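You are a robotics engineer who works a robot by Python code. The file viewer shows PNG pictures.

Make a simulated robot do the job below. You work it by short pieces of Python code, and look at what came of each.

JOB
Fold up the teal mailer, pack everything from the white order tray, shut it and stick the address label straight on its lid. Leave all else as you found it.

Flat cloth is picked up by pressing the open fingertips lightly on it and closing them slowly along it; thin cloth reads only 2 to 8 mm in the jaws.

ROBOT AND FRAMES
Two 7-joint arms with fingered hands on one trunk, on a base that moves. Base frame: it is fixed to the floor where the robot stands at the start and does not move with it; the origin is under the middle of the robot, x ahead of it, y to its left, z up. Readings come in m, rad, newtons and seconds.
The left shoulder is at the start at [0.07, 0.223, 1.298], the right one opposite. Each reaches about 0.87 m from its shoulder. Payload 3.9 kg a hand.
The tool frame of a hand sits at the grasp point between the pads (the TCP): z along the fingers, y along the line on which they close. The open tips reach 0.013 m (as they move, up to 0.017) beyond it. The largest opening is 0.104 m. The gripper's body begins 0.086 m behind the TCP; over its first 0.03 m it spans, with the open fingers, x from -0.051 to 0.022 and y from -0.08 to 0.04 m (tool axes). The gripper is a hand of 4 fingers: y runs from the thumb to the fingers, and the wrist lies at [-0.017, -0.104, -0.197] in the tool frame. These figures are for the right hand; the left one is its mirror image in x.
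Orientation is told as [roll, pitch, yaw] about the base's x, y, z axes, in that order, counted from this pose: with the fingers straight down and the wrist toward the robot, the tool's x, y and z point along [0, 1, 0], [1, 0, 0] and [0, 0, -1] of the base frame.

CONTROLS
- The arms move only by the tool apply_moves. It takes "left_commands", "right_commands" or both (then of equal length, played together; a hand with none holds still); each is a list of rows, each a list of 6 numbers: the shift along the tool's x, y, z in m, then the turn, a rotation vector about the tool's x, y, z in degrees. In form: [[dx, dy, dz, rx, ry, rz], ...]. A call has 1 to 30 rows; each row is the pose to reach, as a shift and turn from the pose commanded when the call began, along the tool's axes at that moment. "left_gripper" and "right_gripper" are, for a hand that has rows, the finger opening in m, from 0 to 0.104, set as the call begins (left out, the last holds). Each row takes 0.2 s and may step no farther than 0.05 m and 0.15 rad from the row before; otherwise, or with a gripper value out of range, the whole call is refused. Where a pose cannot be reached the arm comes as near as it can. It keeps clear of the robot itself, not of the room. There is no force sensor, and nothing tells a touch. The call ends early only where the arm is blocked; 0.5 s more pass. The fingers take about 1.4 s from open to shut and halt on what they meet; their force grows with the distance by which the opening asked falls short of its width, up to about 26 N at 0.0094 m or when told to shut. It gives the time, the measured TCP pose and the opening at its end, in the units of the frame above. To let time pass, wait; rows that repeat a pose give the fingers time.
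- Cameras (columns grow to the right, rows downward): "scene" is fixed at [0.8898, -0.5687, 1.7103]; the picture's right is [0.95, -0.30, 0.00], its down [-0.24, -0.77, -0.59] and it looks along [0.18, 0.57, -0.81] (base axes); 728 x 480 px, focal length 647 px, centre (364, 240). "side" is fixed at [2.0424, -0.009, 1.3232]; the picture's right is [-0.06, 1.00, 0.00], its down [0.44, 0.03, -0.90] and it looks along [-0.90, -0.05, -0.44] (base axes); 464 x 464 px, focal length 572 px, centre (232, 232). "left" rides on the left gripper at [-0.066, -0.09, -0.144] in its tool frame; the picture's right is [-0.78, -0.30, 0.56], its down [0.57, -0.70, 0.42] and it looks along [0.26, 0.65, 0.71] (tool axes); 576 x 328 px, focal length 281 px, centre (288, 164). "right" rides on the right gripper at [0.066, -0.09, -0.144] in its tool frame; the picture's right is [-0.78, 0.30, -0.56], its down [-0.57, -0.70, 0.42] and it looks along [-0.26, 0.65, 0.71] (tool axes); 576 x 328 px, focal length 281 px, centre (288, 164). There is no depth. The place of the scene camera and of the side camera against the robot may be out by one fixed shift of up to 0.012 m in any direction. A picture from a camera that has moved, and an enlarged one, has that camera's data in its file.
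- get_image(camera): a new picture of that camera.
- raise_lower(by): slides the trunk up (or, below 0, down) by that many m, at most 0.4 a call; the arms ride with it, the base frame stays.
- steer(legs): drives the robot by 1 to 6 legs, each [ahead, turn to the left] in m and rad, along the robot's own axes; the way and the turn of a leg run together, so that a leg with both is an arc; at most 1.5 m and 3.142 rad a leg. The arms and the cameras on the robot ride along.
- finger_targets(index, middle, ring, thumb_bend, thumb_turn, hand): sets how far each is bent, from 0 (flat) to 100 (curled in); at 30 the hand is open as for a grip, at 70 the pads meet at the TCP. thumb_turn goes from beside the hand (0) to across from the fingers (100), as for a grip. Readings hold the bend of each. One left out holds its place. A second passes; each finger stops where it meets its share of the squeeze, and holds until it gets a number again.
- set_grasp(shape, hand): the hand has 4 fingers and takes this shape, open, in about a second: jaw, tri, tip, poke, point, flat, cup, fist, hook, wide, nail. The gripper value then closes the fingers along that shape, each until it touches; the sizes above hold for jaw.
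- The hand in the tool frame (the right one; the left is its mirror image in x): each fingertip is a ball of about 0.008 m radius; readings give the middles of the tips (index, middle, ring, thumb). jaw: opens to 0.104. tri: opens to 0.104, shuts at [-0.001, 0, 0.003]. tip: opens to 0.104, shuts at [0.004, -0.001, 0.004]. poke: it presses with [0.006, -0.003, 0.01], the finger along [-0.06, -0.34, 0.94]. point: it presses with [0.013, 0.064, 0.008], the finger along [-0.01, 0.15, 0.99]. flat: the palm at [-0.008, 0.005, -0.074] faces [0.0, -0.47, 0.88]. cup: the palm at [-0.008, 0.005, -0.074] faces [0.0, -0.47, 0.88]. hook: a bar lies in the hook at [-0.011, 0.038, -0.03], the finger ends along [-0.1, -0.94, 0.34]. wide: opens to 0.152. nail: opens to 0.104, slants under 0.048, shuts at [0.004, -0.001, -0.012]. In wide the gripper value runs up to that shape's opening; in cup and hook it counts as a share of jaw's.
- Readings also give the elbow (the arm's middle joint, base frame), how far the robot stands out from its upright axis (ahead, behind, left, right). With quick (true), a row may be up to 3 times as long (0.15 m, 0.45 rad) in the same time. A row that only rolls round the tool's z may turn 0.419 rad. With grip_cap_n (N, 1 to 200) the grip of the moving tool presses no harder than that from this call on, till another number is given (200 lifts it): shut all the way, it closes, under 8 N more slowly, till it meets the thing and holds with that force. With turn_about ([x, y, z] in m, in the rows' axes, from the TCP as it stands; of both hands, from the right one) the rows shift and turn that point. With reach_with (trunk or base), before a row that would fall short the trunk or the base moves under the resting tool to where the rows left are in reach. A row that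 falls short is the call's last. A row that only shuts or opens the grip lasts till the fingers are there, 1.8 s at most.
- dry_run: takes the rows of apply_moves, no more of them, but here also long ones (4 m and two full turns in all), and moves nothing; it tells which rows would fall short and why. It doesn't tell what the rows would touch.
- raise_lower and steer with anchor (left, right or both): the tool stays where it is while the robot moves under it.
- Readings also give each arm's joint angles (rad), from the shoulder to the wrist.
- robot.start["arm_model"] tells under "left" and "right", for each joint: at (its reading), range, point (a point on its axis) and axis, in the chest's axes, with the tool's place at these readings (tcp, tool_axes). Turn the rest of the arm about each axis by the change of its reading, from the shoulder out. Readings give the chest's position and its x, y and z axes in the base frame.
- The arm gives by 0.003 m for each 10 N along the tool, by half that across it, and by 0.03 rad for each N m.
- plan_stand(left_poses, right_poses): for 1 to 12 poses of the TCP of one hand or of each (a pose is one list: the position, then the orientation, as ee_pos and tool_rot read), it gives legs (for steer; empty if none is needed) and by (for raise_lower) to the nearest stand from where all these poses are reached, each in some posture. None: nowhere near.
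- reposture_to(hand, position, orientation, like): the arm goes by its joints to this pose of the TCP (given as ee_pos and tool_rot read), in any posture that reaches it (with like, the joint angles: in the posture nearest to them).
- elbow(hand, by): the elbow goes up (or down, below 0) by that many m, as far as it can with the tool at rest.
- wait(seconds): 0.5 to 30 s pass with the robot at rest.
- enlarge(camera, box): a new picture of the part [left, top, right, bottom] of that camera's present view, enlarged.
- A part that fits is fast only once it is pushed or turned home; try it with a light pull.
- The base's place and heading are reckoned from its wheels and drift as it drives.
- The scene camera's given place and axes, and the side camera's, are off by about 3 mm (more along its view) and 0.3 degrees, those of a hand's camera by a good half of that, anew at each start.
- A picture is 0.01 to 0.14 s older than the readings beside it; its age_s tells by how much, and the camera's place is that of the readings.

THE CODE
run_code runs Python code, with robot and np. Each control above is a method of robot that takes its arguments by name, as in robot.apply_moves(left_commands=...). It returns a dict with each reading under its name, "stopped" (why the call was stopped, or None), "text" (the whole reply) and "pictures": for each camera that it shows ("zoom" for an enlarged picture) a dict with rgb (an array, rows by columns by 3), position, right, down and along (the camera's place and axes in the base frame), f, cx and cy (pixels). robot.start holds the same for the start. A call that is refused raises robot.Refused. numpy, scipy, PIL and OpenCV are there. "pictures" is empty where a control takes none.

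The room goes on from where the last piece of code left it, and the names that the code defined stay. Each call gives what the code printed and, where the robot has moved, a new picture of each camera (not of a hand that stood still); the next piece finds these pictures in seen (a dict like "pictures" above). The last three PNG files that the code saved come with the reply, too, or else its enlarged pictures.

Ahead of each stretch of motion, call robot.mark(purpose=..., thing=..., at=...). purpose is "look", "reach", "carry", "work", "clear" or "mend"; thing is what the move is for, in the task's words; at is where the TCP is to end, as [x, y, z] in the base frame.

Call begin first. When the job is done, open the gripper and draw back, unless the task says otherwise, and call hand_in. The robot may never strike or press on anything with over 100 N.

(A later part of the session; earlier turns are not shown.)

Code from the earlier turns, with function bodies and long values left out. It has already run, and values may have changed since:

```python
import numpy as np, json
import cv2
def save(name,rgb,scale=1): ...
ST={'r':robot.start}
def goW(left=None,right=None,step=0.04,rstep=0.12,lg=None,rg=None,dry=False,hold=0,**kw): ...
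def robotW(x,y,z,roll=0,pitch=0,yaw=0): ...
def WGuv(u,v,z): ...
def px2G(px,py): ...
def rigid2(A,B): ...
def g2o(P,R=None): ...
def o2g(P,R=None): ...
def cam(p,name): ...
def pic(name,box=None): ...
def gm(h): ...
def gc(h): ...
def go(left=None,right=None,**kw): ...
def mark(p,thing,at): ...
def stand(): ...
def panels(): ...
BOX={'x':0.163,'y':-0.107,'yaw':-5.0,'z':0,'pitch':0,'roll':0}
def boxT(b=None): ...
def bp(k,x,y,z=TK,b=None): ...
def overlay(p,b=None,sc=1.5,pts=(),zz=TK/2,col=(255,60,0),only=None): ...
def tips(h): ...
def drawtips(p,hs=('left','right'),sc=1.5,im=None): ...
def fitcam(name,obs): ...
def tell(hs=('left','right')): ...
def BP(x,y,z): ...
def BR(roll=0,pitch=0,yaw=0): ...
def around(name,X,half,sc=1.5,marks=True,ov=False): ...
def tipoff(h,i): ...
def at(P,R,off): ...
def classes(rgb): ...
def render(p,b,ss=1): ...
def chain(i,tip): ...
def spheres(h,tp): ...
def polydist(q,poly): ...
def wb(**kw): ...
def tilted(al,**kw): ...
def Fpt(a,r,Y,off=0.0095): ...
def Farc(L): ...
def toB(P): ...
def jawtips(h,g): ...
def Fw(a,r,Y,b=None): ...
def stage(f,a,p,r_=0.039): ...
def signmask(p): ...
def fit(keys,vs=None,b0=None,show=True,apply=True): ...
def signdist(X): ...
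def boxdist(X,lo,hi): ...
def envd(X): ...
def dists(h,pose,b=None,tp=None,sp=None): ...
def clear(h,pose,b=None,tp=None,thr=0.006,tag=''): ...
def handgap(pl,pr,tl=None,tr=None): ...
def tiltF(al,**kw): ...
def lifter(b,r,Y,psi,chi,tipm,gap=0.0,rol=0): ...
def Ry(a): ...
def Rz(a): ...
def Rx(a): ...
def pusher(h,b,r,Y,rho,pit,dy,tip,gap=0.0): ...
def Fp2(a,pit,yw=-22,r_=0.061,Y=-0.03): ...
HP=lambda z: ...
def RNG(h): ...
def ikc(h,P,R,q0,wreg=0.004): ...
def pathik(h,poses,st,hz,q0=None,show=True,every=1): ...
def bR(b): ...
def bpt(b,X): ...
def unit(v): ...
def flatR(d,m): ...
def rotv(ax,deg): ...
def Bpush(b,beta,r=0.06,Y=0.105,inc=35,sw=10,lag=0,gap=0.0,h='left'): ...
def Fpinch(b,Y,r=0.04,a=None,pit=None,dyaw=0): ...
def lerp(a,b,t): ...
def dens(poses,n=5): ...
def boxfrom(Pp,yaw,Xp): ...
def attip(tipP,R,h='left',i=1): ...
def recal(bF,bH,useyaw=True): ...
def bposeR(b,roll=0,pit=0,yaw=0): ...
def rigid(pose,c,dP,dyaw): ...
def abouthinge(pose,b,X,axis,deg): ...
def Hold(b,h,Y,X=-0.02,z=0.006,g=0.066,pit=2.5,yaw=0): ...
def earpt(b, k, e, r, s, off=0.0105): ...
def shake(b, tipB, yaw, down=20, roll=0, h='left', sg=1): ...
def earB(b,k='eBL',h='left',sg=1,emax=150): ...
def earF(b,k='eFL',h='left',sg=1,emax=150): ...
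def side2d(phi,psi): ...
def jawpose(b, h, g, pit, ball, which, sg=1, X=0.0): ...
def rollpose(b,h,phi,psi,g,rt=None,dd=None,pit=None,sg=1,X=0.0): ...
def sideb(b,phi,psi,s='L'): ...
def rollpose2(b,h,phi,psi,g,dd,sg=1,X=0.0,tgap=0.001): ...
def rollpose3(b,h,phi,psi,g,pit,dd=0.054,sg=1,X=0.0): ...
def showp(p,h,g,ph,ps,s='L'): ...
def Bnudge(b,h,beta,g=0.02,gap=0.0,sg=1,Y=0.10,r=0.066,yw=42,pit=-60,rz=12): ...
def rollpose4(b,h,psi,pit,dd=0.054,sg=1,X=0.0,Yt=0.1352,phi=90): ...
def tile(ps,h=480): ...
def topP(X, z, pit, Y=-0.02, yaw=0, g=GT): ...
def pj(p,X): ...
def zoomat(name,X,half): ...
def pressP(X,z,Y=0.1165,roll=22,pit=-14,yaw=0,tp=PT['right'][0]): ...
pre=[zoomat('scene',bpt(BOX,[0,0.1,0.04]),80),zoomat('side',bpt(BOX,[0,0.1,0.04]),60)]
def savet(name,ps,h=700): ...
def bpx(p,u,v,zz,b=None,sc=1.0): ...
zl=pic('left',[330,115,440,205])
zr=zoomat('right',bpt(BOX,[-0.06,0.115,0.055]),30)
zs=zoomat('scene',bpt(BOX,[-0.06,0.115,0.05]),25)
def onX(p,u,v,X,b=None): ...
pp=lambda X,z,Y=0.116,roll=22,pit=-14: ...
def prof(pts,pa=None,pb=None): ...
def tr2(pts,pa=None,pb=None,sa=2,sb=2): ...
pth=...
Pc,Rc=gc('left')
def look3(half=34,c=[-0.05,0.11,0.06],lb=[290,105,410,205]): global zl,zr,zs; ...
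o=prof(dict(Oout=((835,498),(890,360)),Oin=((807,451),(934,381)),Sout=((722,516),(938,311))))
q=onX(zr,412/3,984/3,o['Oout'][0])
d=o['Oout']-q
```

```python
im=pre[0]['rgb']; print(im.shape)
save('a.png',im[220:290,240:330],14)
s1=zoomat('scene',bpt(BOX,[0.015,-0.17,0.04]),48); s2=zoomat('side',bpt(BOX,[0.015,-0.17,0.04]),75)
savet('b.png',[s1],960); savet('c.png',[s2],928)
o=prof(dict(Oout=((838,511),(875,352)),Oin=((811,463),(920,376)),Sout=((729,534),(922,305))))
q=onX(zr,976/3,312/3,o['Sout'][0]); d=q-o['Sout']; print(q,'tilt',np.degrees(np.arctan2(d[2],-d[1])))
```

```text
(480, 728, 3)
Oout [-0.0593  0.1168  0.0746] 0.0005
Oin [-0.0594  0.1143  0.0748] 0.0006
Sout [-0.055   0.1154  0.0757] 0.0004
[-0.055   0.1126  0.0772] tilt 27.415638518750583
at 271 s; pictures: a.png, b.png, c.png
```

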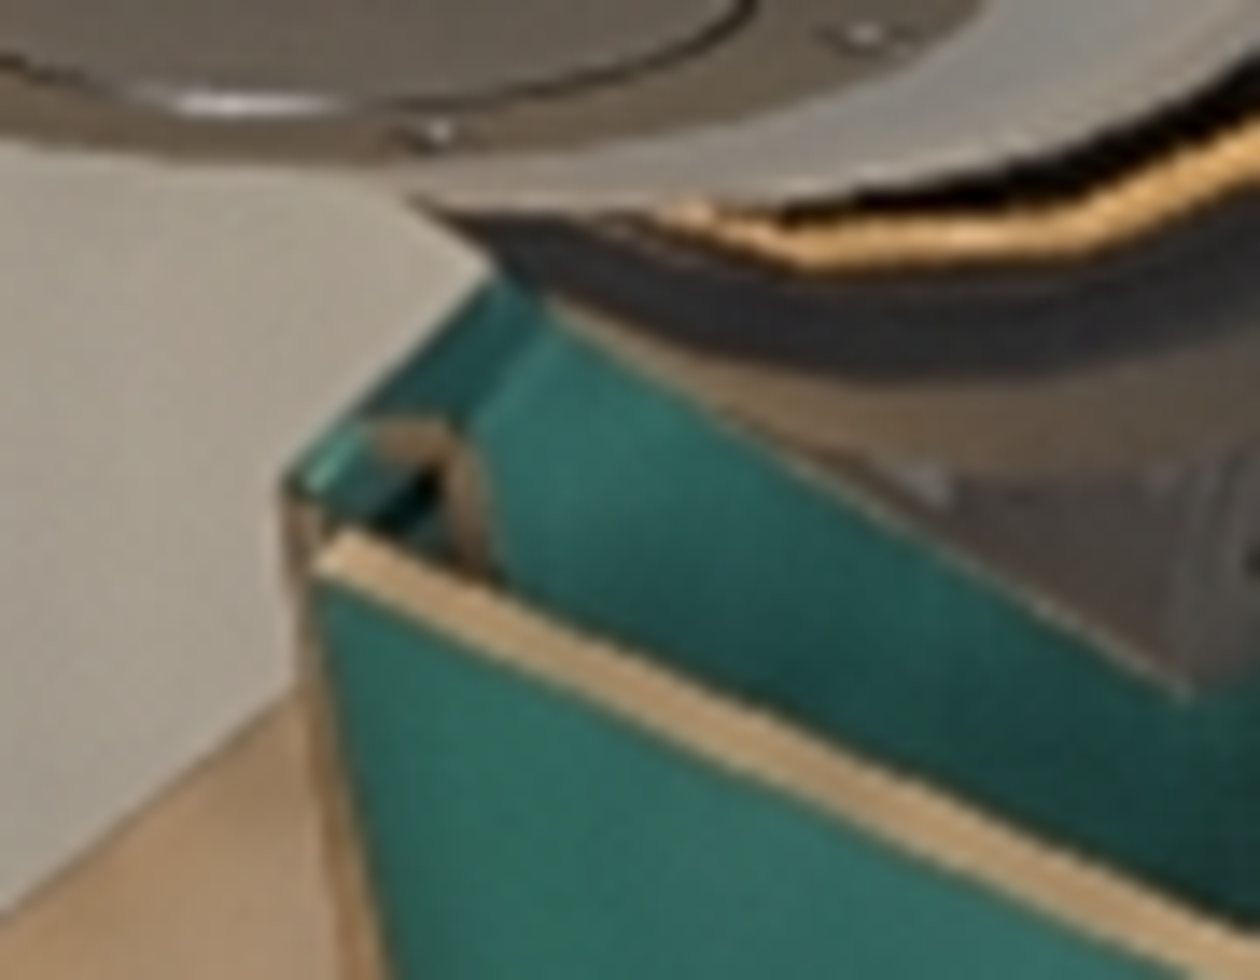

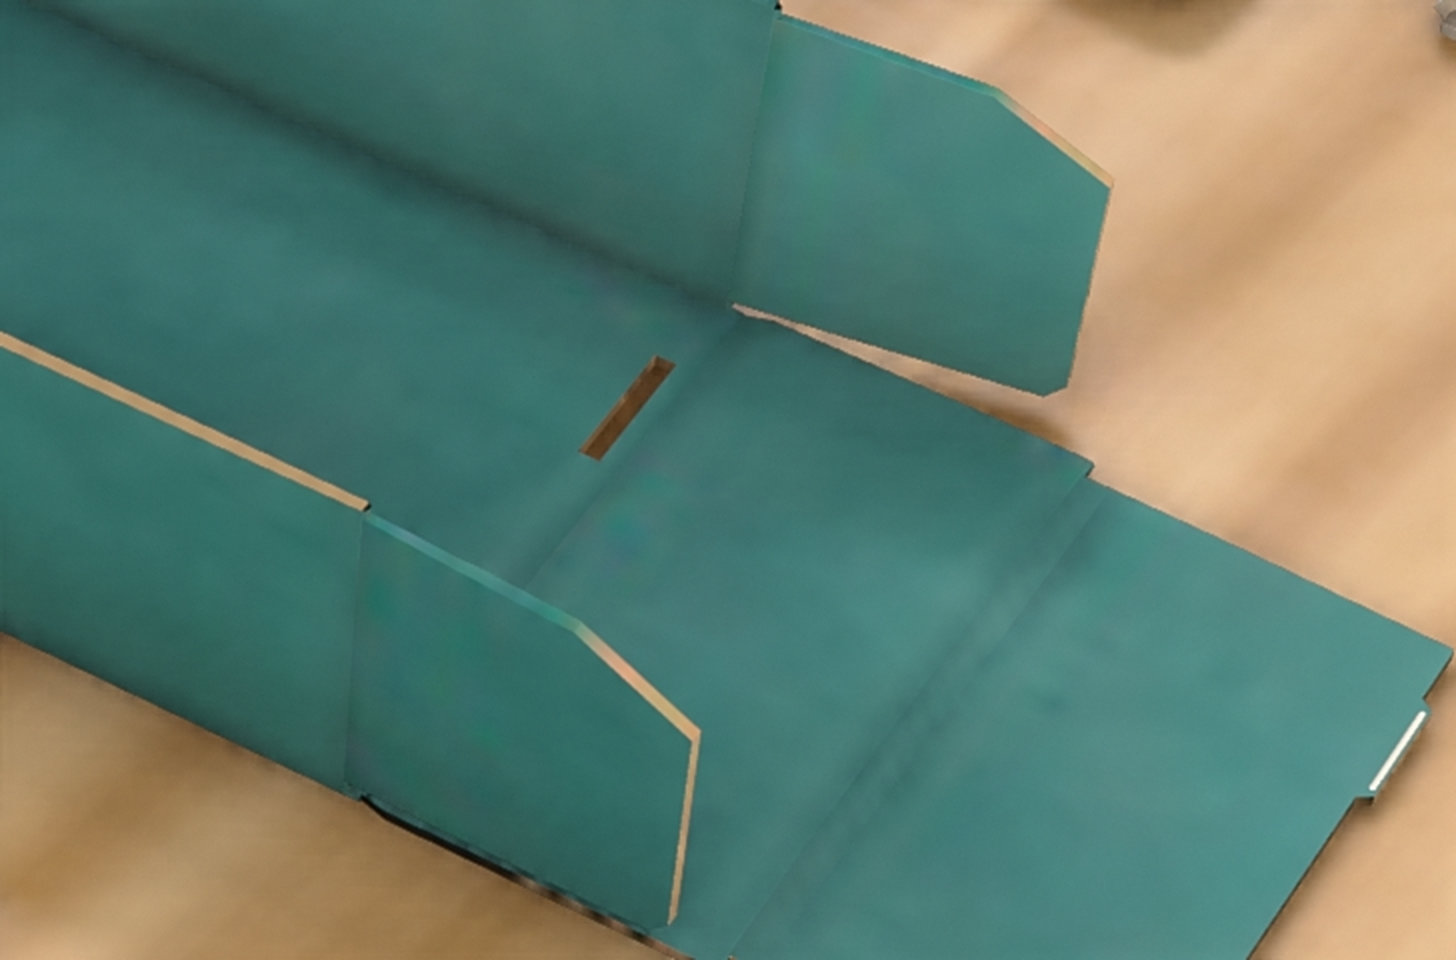

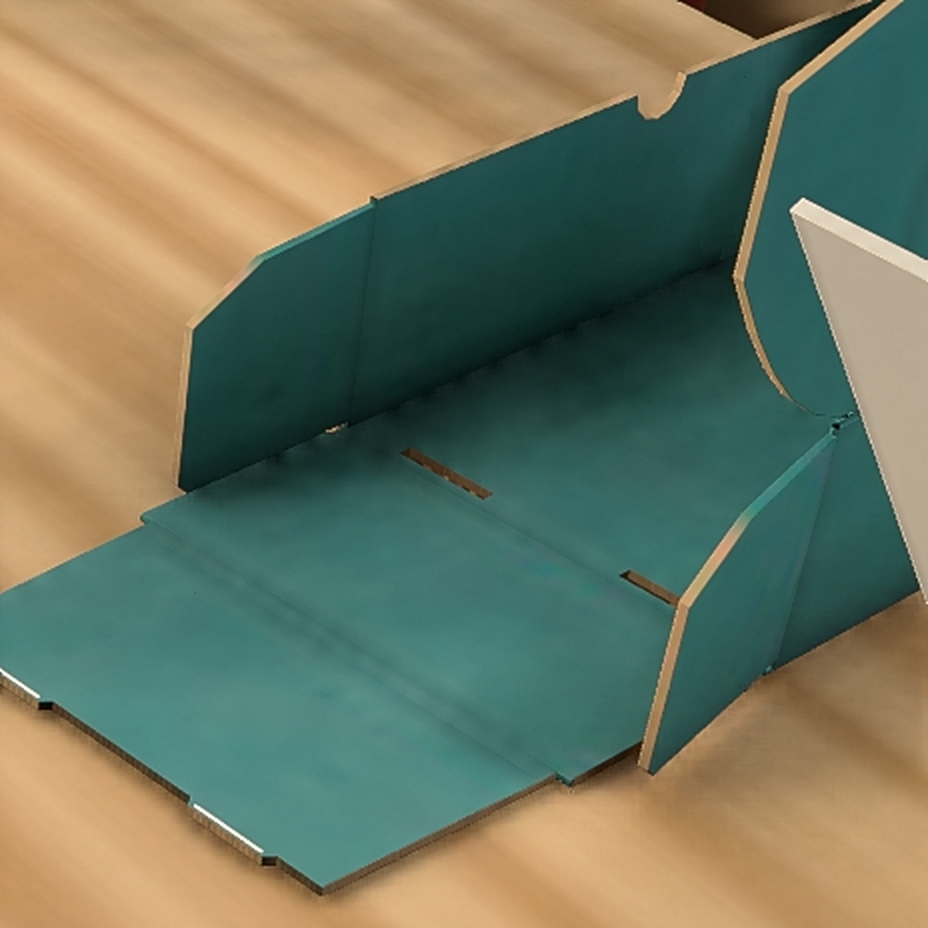

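```python
o2=tr2(dict(BtipTop=((1109,189),(678,603)),BtipBot=((1067,386),(640,763)),FtipTop=((690,742),(184,327)),FtipBot=((668,921),(172,483)),ocB=((1093,464),(571,783)),slot=((580,451),(627,570)),slot2=((599,460),(617,576)),Ftop=((361,511),(371,199)),Btop=((777,7),(836,426)),Bbot=((733,305),(776,665))))
for w,s in (('B',1),('F',-1)):
    d=o2[w+'tipTop']-o2[w+'tipBot']; print(w,90-s*np.degrees(np.arctan2(d[0],d[2])))
d=o2['Btop']-o2['Bbot']; print(90-np.degrees(np.arctan2(d[0],d[2])), o2['Btop']-o2['Ftop'])
```

```text
BtipTop [ 0.1026 -0.1987  0.0576] 0.0
BtipBot [ 0.0987 -0.1984  0.009 ] 0.0004
FtipTop [-0.0586 -0.2007  0.0583] 0.0003
FtipBot [-0.0587 -0.2004  0.0093] 0.0002
ocB [ 0.0888 -0.2102  0.0025] 0.0001
slot [ 0.0374 -0.1267  0.0039] 0.0002
slot2 [ 0.0375 -0.1309  0.0036] 0.0002
Ftop [-0.0576 -0.1325  0.0763] 0.0003
Btop [ 0.093  -0.1315  0.077 ] 0.0001
Bbot [ 0.088  -0.1315  0.0037] 0.0005
B 85.39219202673644
F 90.04897018242876
86.0482500609229 [0.1506 0.001  0.0008]
at 271 s; pictures: none, as the robot has not moved
```

```python
Pc,Rc=gc('left')
mark('mend','left inner wall of the mailer',Pc+[0,0,0.008])
r=go(left=[(Pc+[0,0,0.003],Rc),(Pc+[0.004,0,0.011],Rc)],lg=0.036,step=0.004,hold=1,grip_cap_n=200)
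tell(); print([np.round(toB(t),4) for t in tips('left')],np.round(toB(tips('right')[0]),4),ST['r']['right_fingertips'][0])
look3()
```

```text
left P [-0.2333 -0.0191  0.8328] rpy [ 0.2 18.9  8.6] err mm [0.9 1.5 1.1] gap 0.0369 bend [56.0, 56.0, 56.0, 55.0, 100.0] q [ 0.57  0.22 -0.7   1.75  0.29 -1.82  1.03] elb [-0.51  0.22  0.92]
right P [-0.2084 -0.1162  0.8658] rpy [  6.5 -14.   94.6] err mm [ 1.2  2.8 10.7] gap 0.0 bend [28.0, 100.0, 100.0, 100.0, 87.0] q [ 0.67  0.59 -0.42  1.53  1.65 -1.51 -0.96] elb [-0.48 -0.39  0.99]
t 273.5 chest z 1.152
[array([-0.0113,  0.0895,  0.0196]), array([0.0089, 0.0897, 0.02  ]), array([0.0296, 0.0901, 0.0237]), array([-0.0044,  0.1387,  0.0382])] [-0.0392  0.1102  0.0832] [0.0136, 0.0654, -0.0012]
at 274 s; pictures: scene, right, left, side, a.png, b.png, c.png
```

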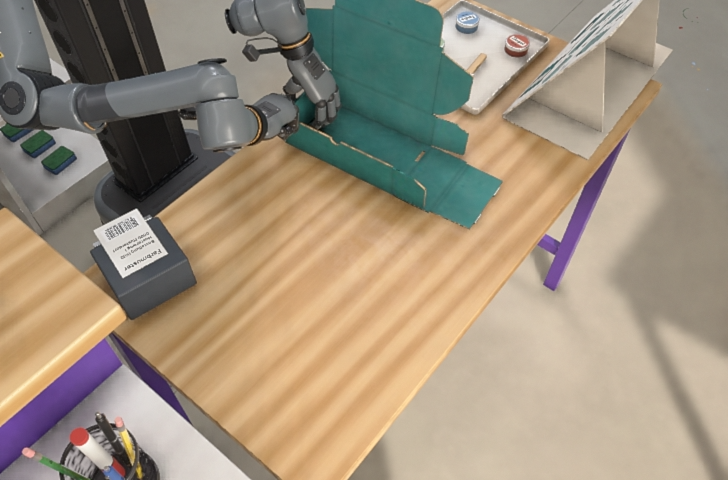

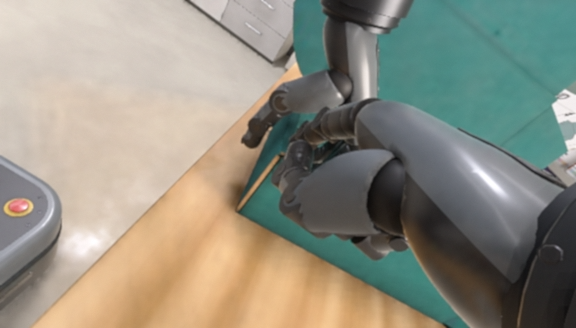

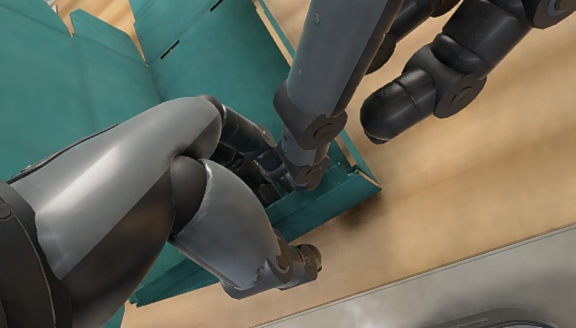

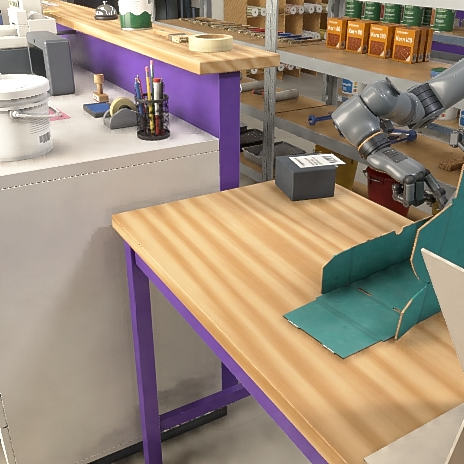

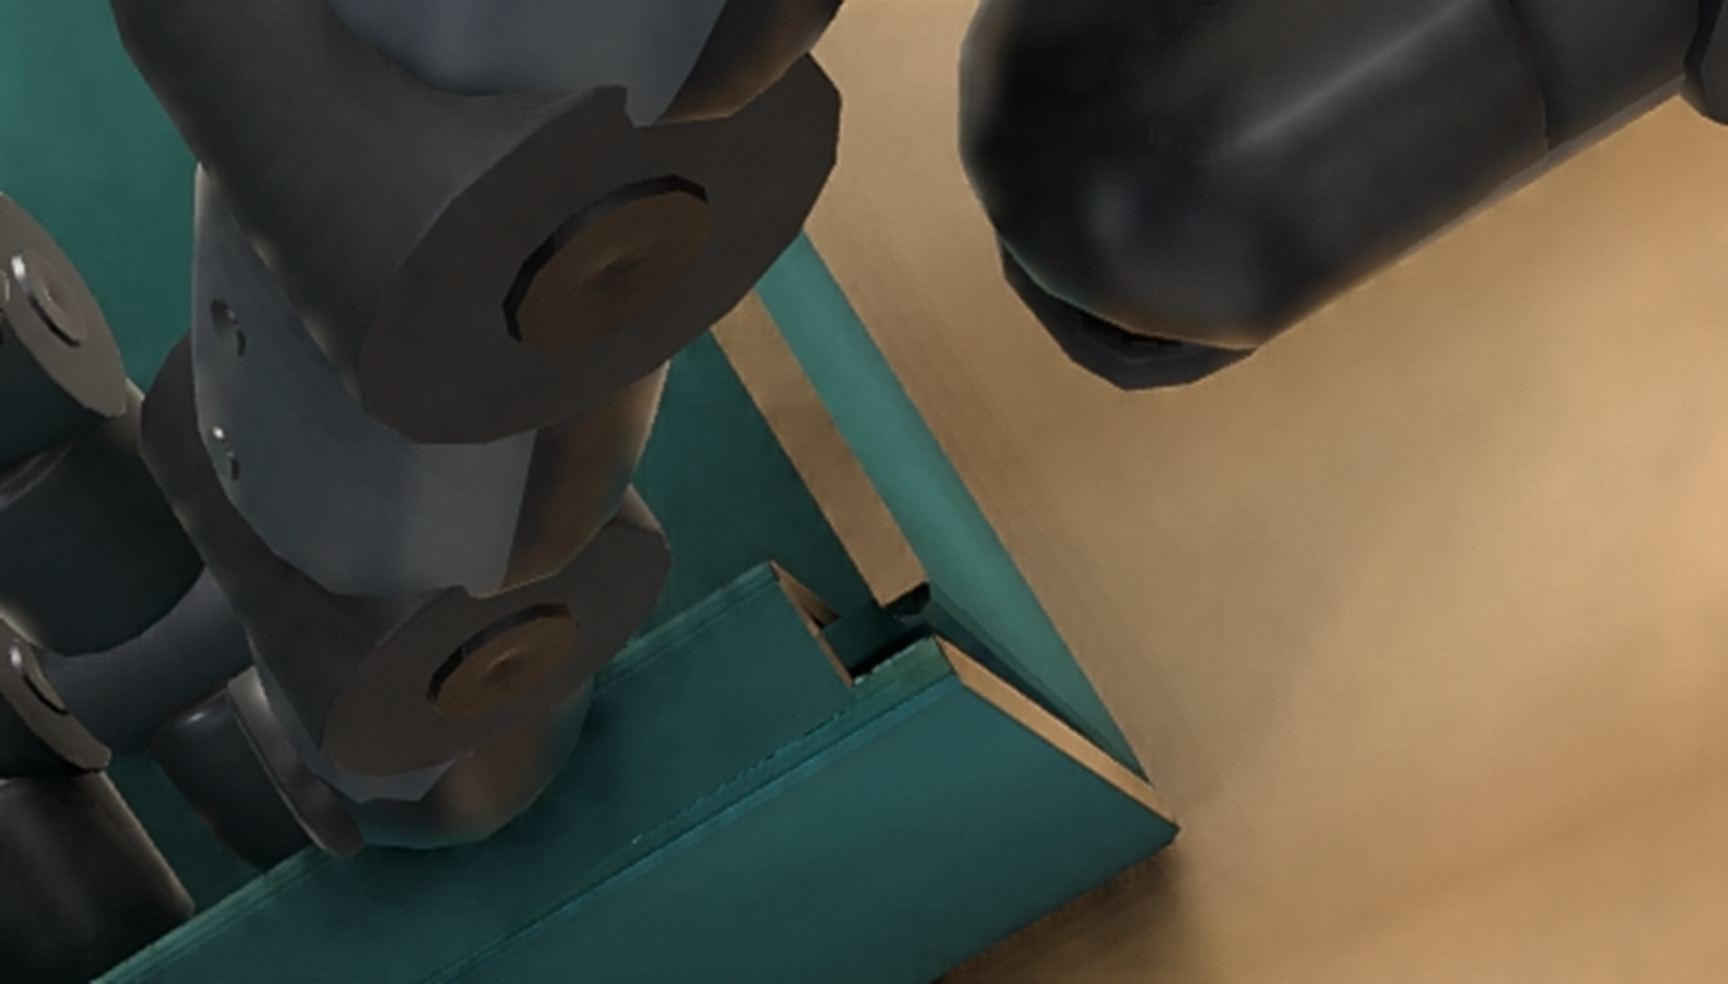

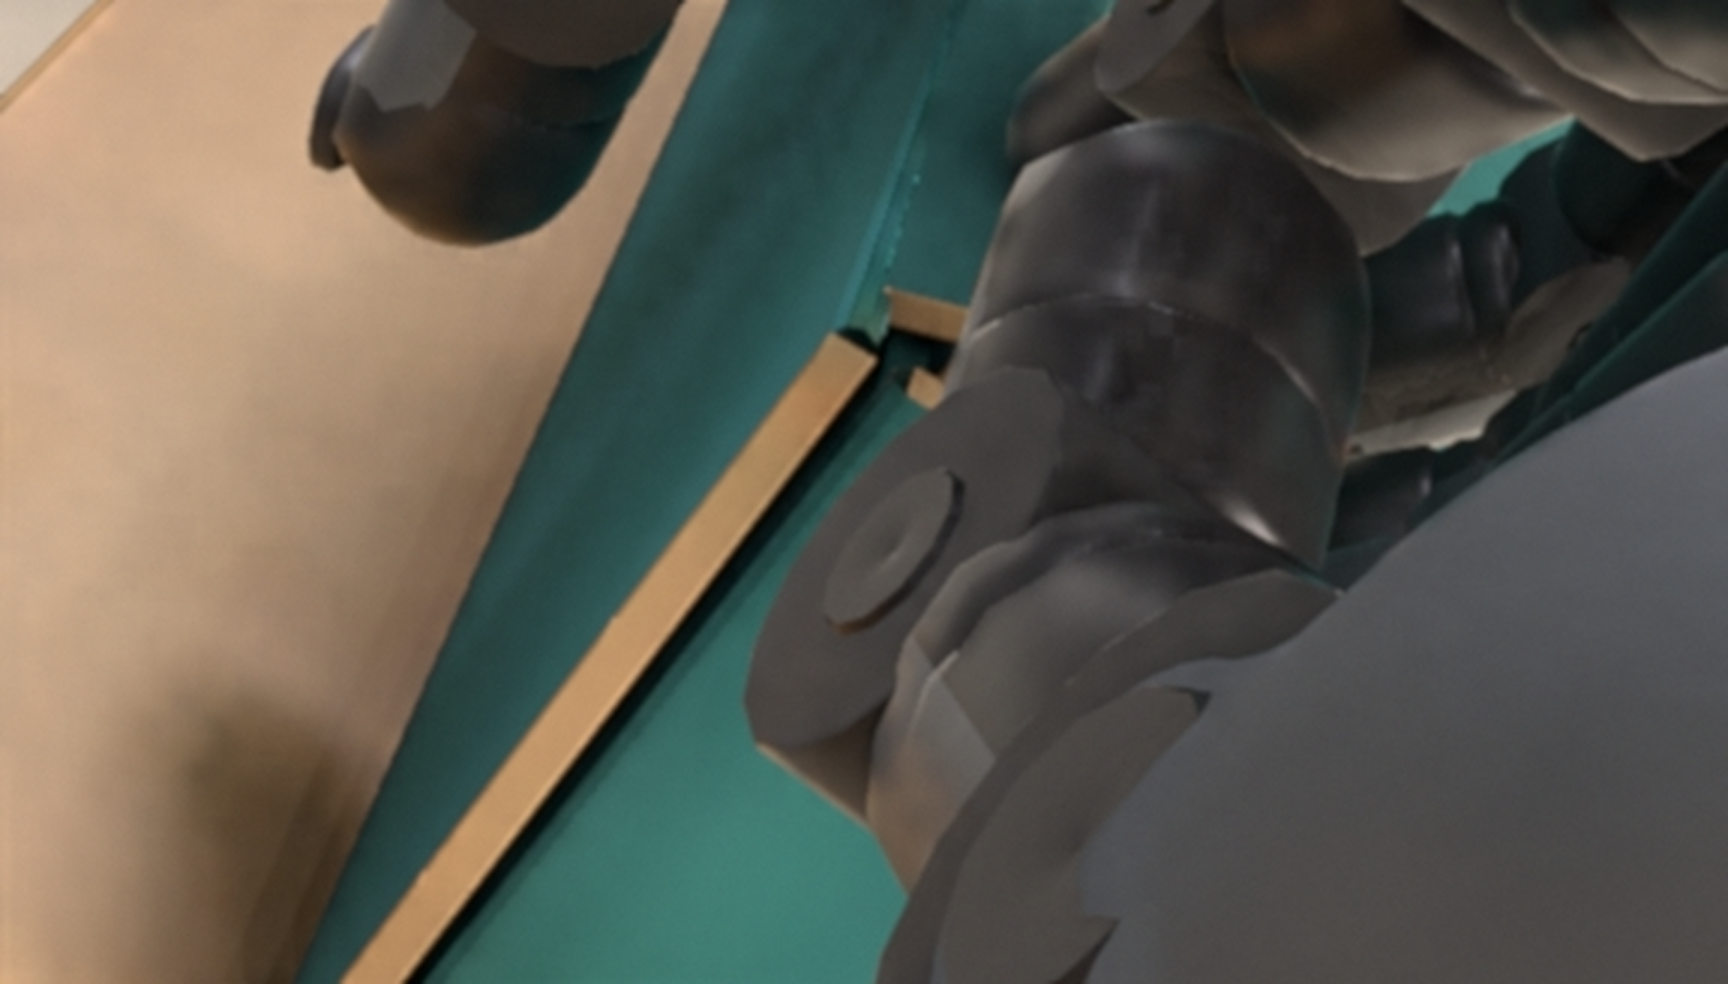

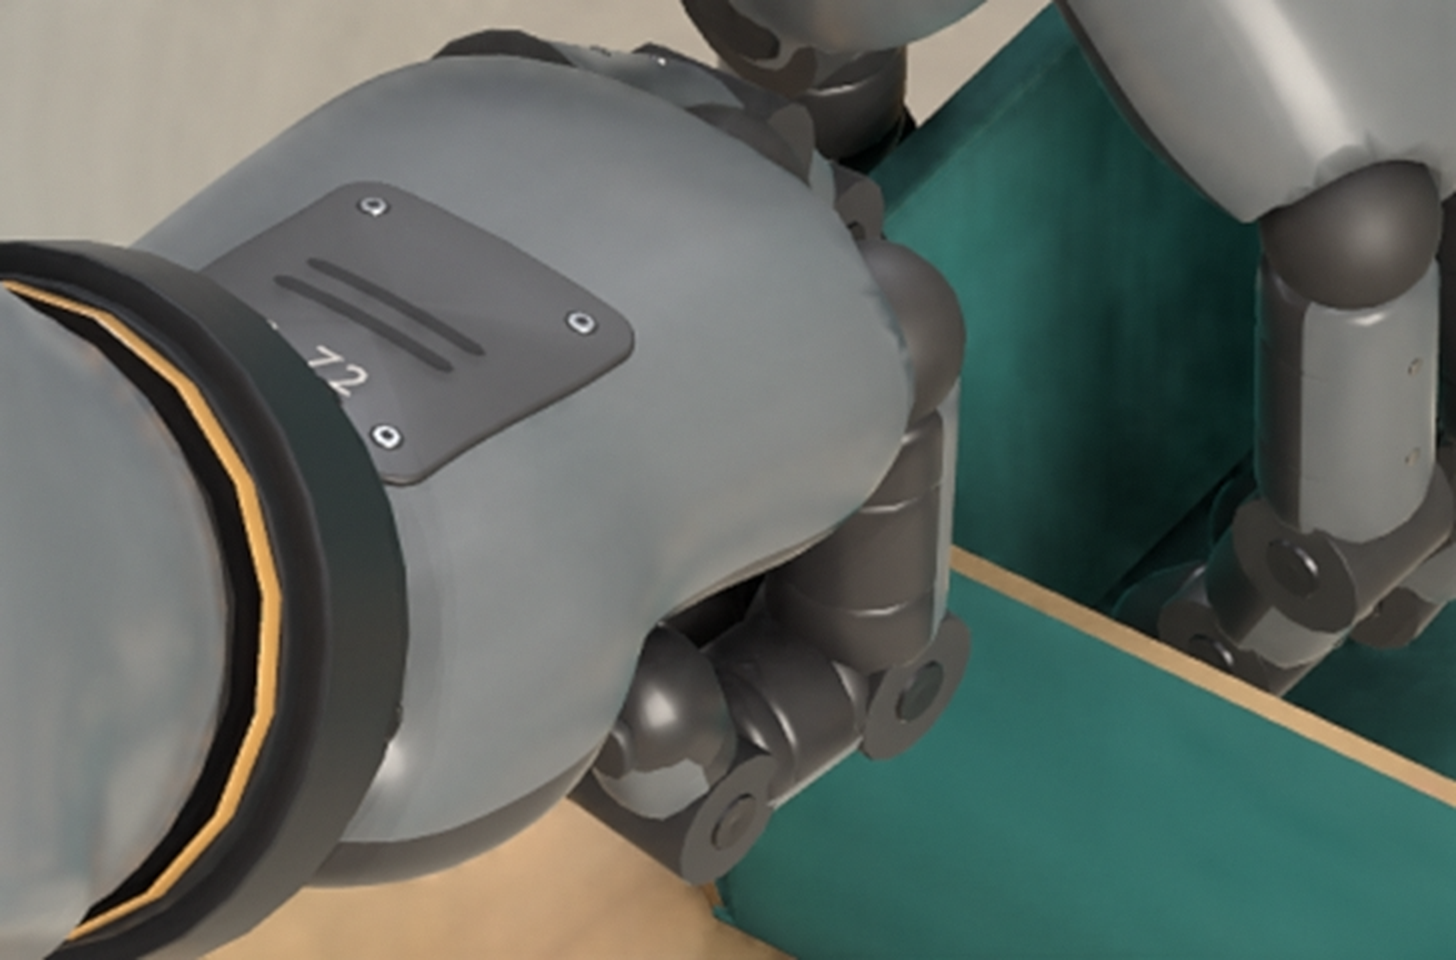

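```python
o=prof(dict(Oout=((960,680),(835,333)),Oin=((933,636),(878,358)),Sout=((850,688),(885,288))))
q=onX(zr,964/3,310/3,o['Sout'][0]); d=q-o['Sout']; print(q,'tilt',np.degrees(np.arctan2(d[2],-d[1])))
for u,v in ((1100,605),(1180,530),(1250,460)): print(bpx(zs,u/2,v/2,0.0035))
print('top',bpx(zs,915/2,125/2,0.0765),bpx(zs,1050/2,5/2,0.0765))
z=zoomat('scene',bpt(BOX,[0.04,0.105,0.01]),16); savet('a.png',[z],960)
save('b.png',cv2.resize(np.clip((z['rgb']/255.)**0.5*300,0,255).astype(np.uint8),None,fx=2,fy=2,interpolation=cv2.INTER_CUBIC))
print([np.round(pj(z,bpt(BOX,[x,0.108,0.0035]))[0]*2) for x in (0.036,0.066)])
```

```text
Oout [-0.0574  0.1194  0.0734] 0.0005
Oin [-0.0574  0.1169  0.0734] 0.0006
Sout [-0.0532  0.1176  0.0746] 0.0002
[-0.0532  0.1135  0.076 ] tilt 18.79654720100407
[0.0028 0.1064 0.0035]
[0.0175 0.1059 0.0035]
[0.0312 0.1059 0.0035]
top [-0.0075  0.1168  0.0765] [0.016  0.1159 0.0765]
[array([665., 574.]), array([919., 319.])]
at 274 s; pictures: a.png, b.png
```

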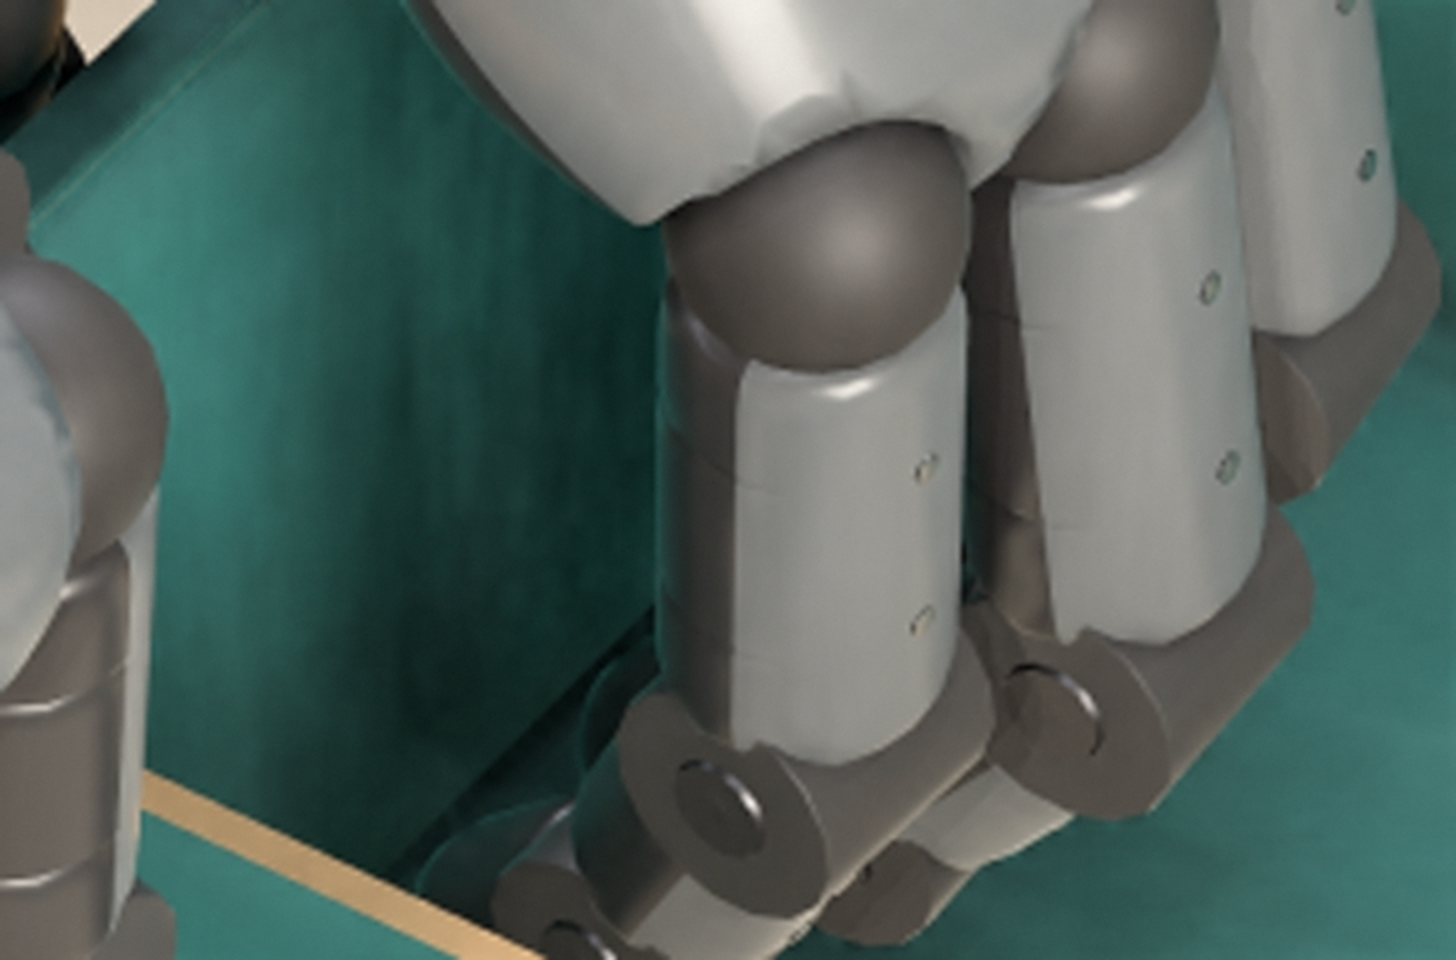

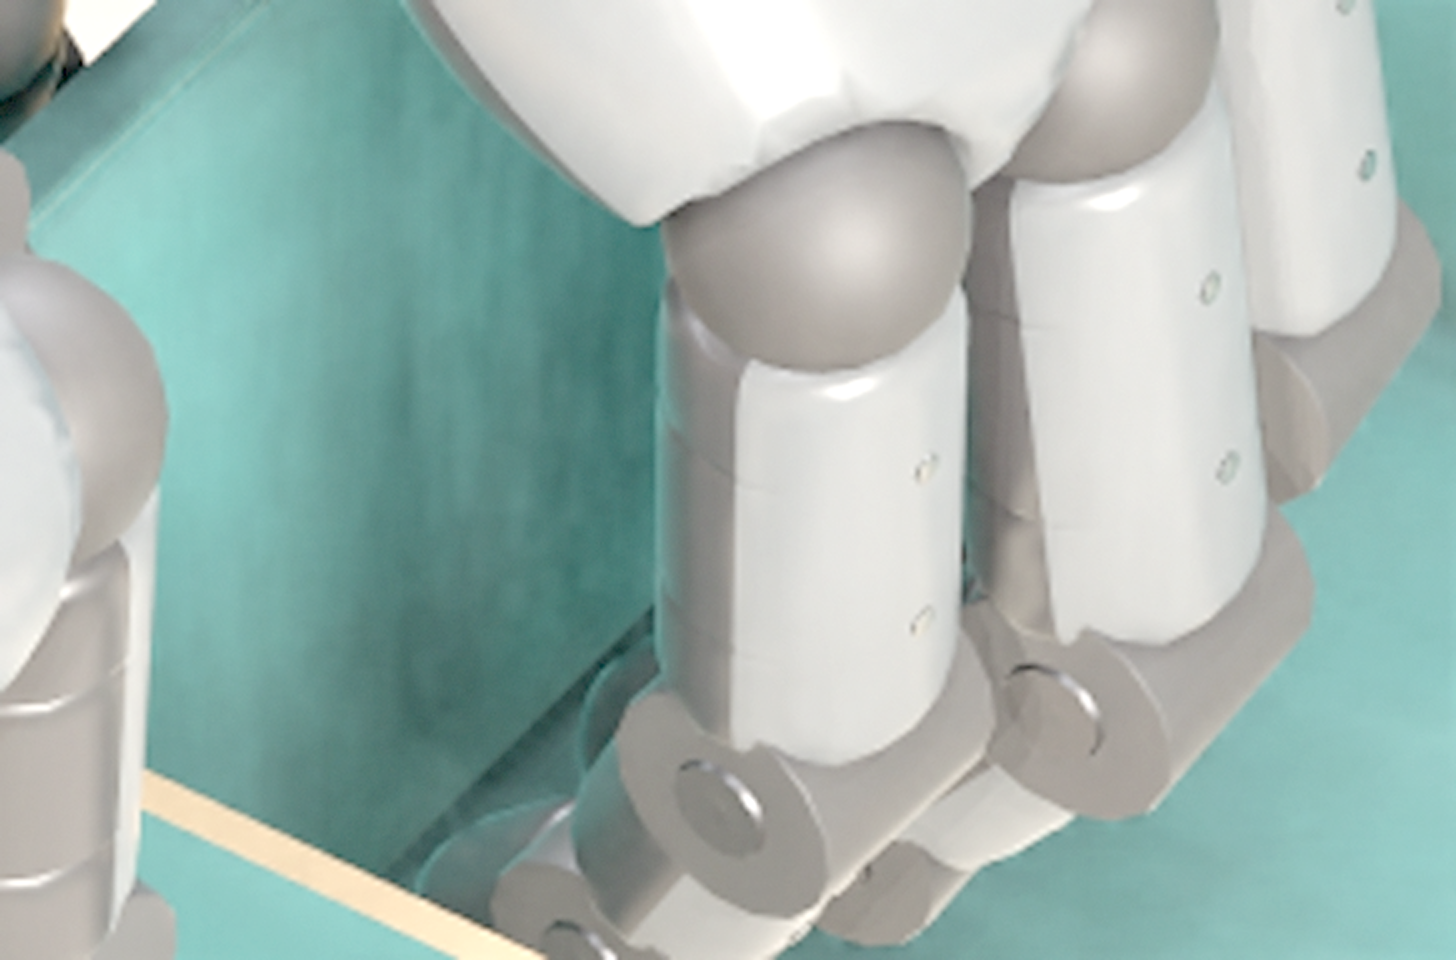

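```python
p=pp(-0.043,0.0645,0.1095,6,-12)
mark('work','top of the left side wall',p[0])
r=go(right=[p],step=0.003)
tell(); print([np.round(toB(t),4) for t in tips('left')],np.round(toB(tips('right')[0]),4),ST['r']['right_fingertips'][0])
look3()
z=zoomat('scene',bpt(BOX,[0.04,0.105,0.01]),16)
def bright(z,sc=2): return cv2.resize(np.clip((z['rgb']/255.)**0.5*300,0,255).astype(np.uint8),None,fx=sc,fy=sc,interpolation=cv2.INTER_CUBIC)
save('c.png',bright(z))
```

```text
left P [-0.2334 -0.0197  0.8328] rpy [ 0.2 18.7  8.6] err mm [0.8 0.9 1.1] gap 0.0369 bend [56.0, 56.0, 56.0, 55.0, 100.0] q [ 0.57  0.22 -0.7   1.75  0.29 -1.82  1.03] elb [-0.51  0.22  0.92]
right P [-0.2069 -0.1169  0.8647] rpy [  6.5 -14.6  94.8] err mm [ 1.1  1.9 14.1] gap 0.0 bend [27.0, 100.0, 100.0, 100.0, 87.0] q [ 0.67  0.59 -0.42  1.51  1.66 -1.51 -0.98] elb [-0.48 -0.39  0.98]
t 274.4 chest z 1.1529
[array([-0.0118,  0.0896,  0.0197]), array([0.0084, 0.0898, 0.0201]), array([0.0291, 0.0902, 0.0238]), array([-0.005 ,  0.1388,  0.0382])] [-0.0403  0.109   0.0828] [0.0136, 0.0654, -0.0012]
at 274 s; pictures: scene, side, a.png, b.png, c.png
```

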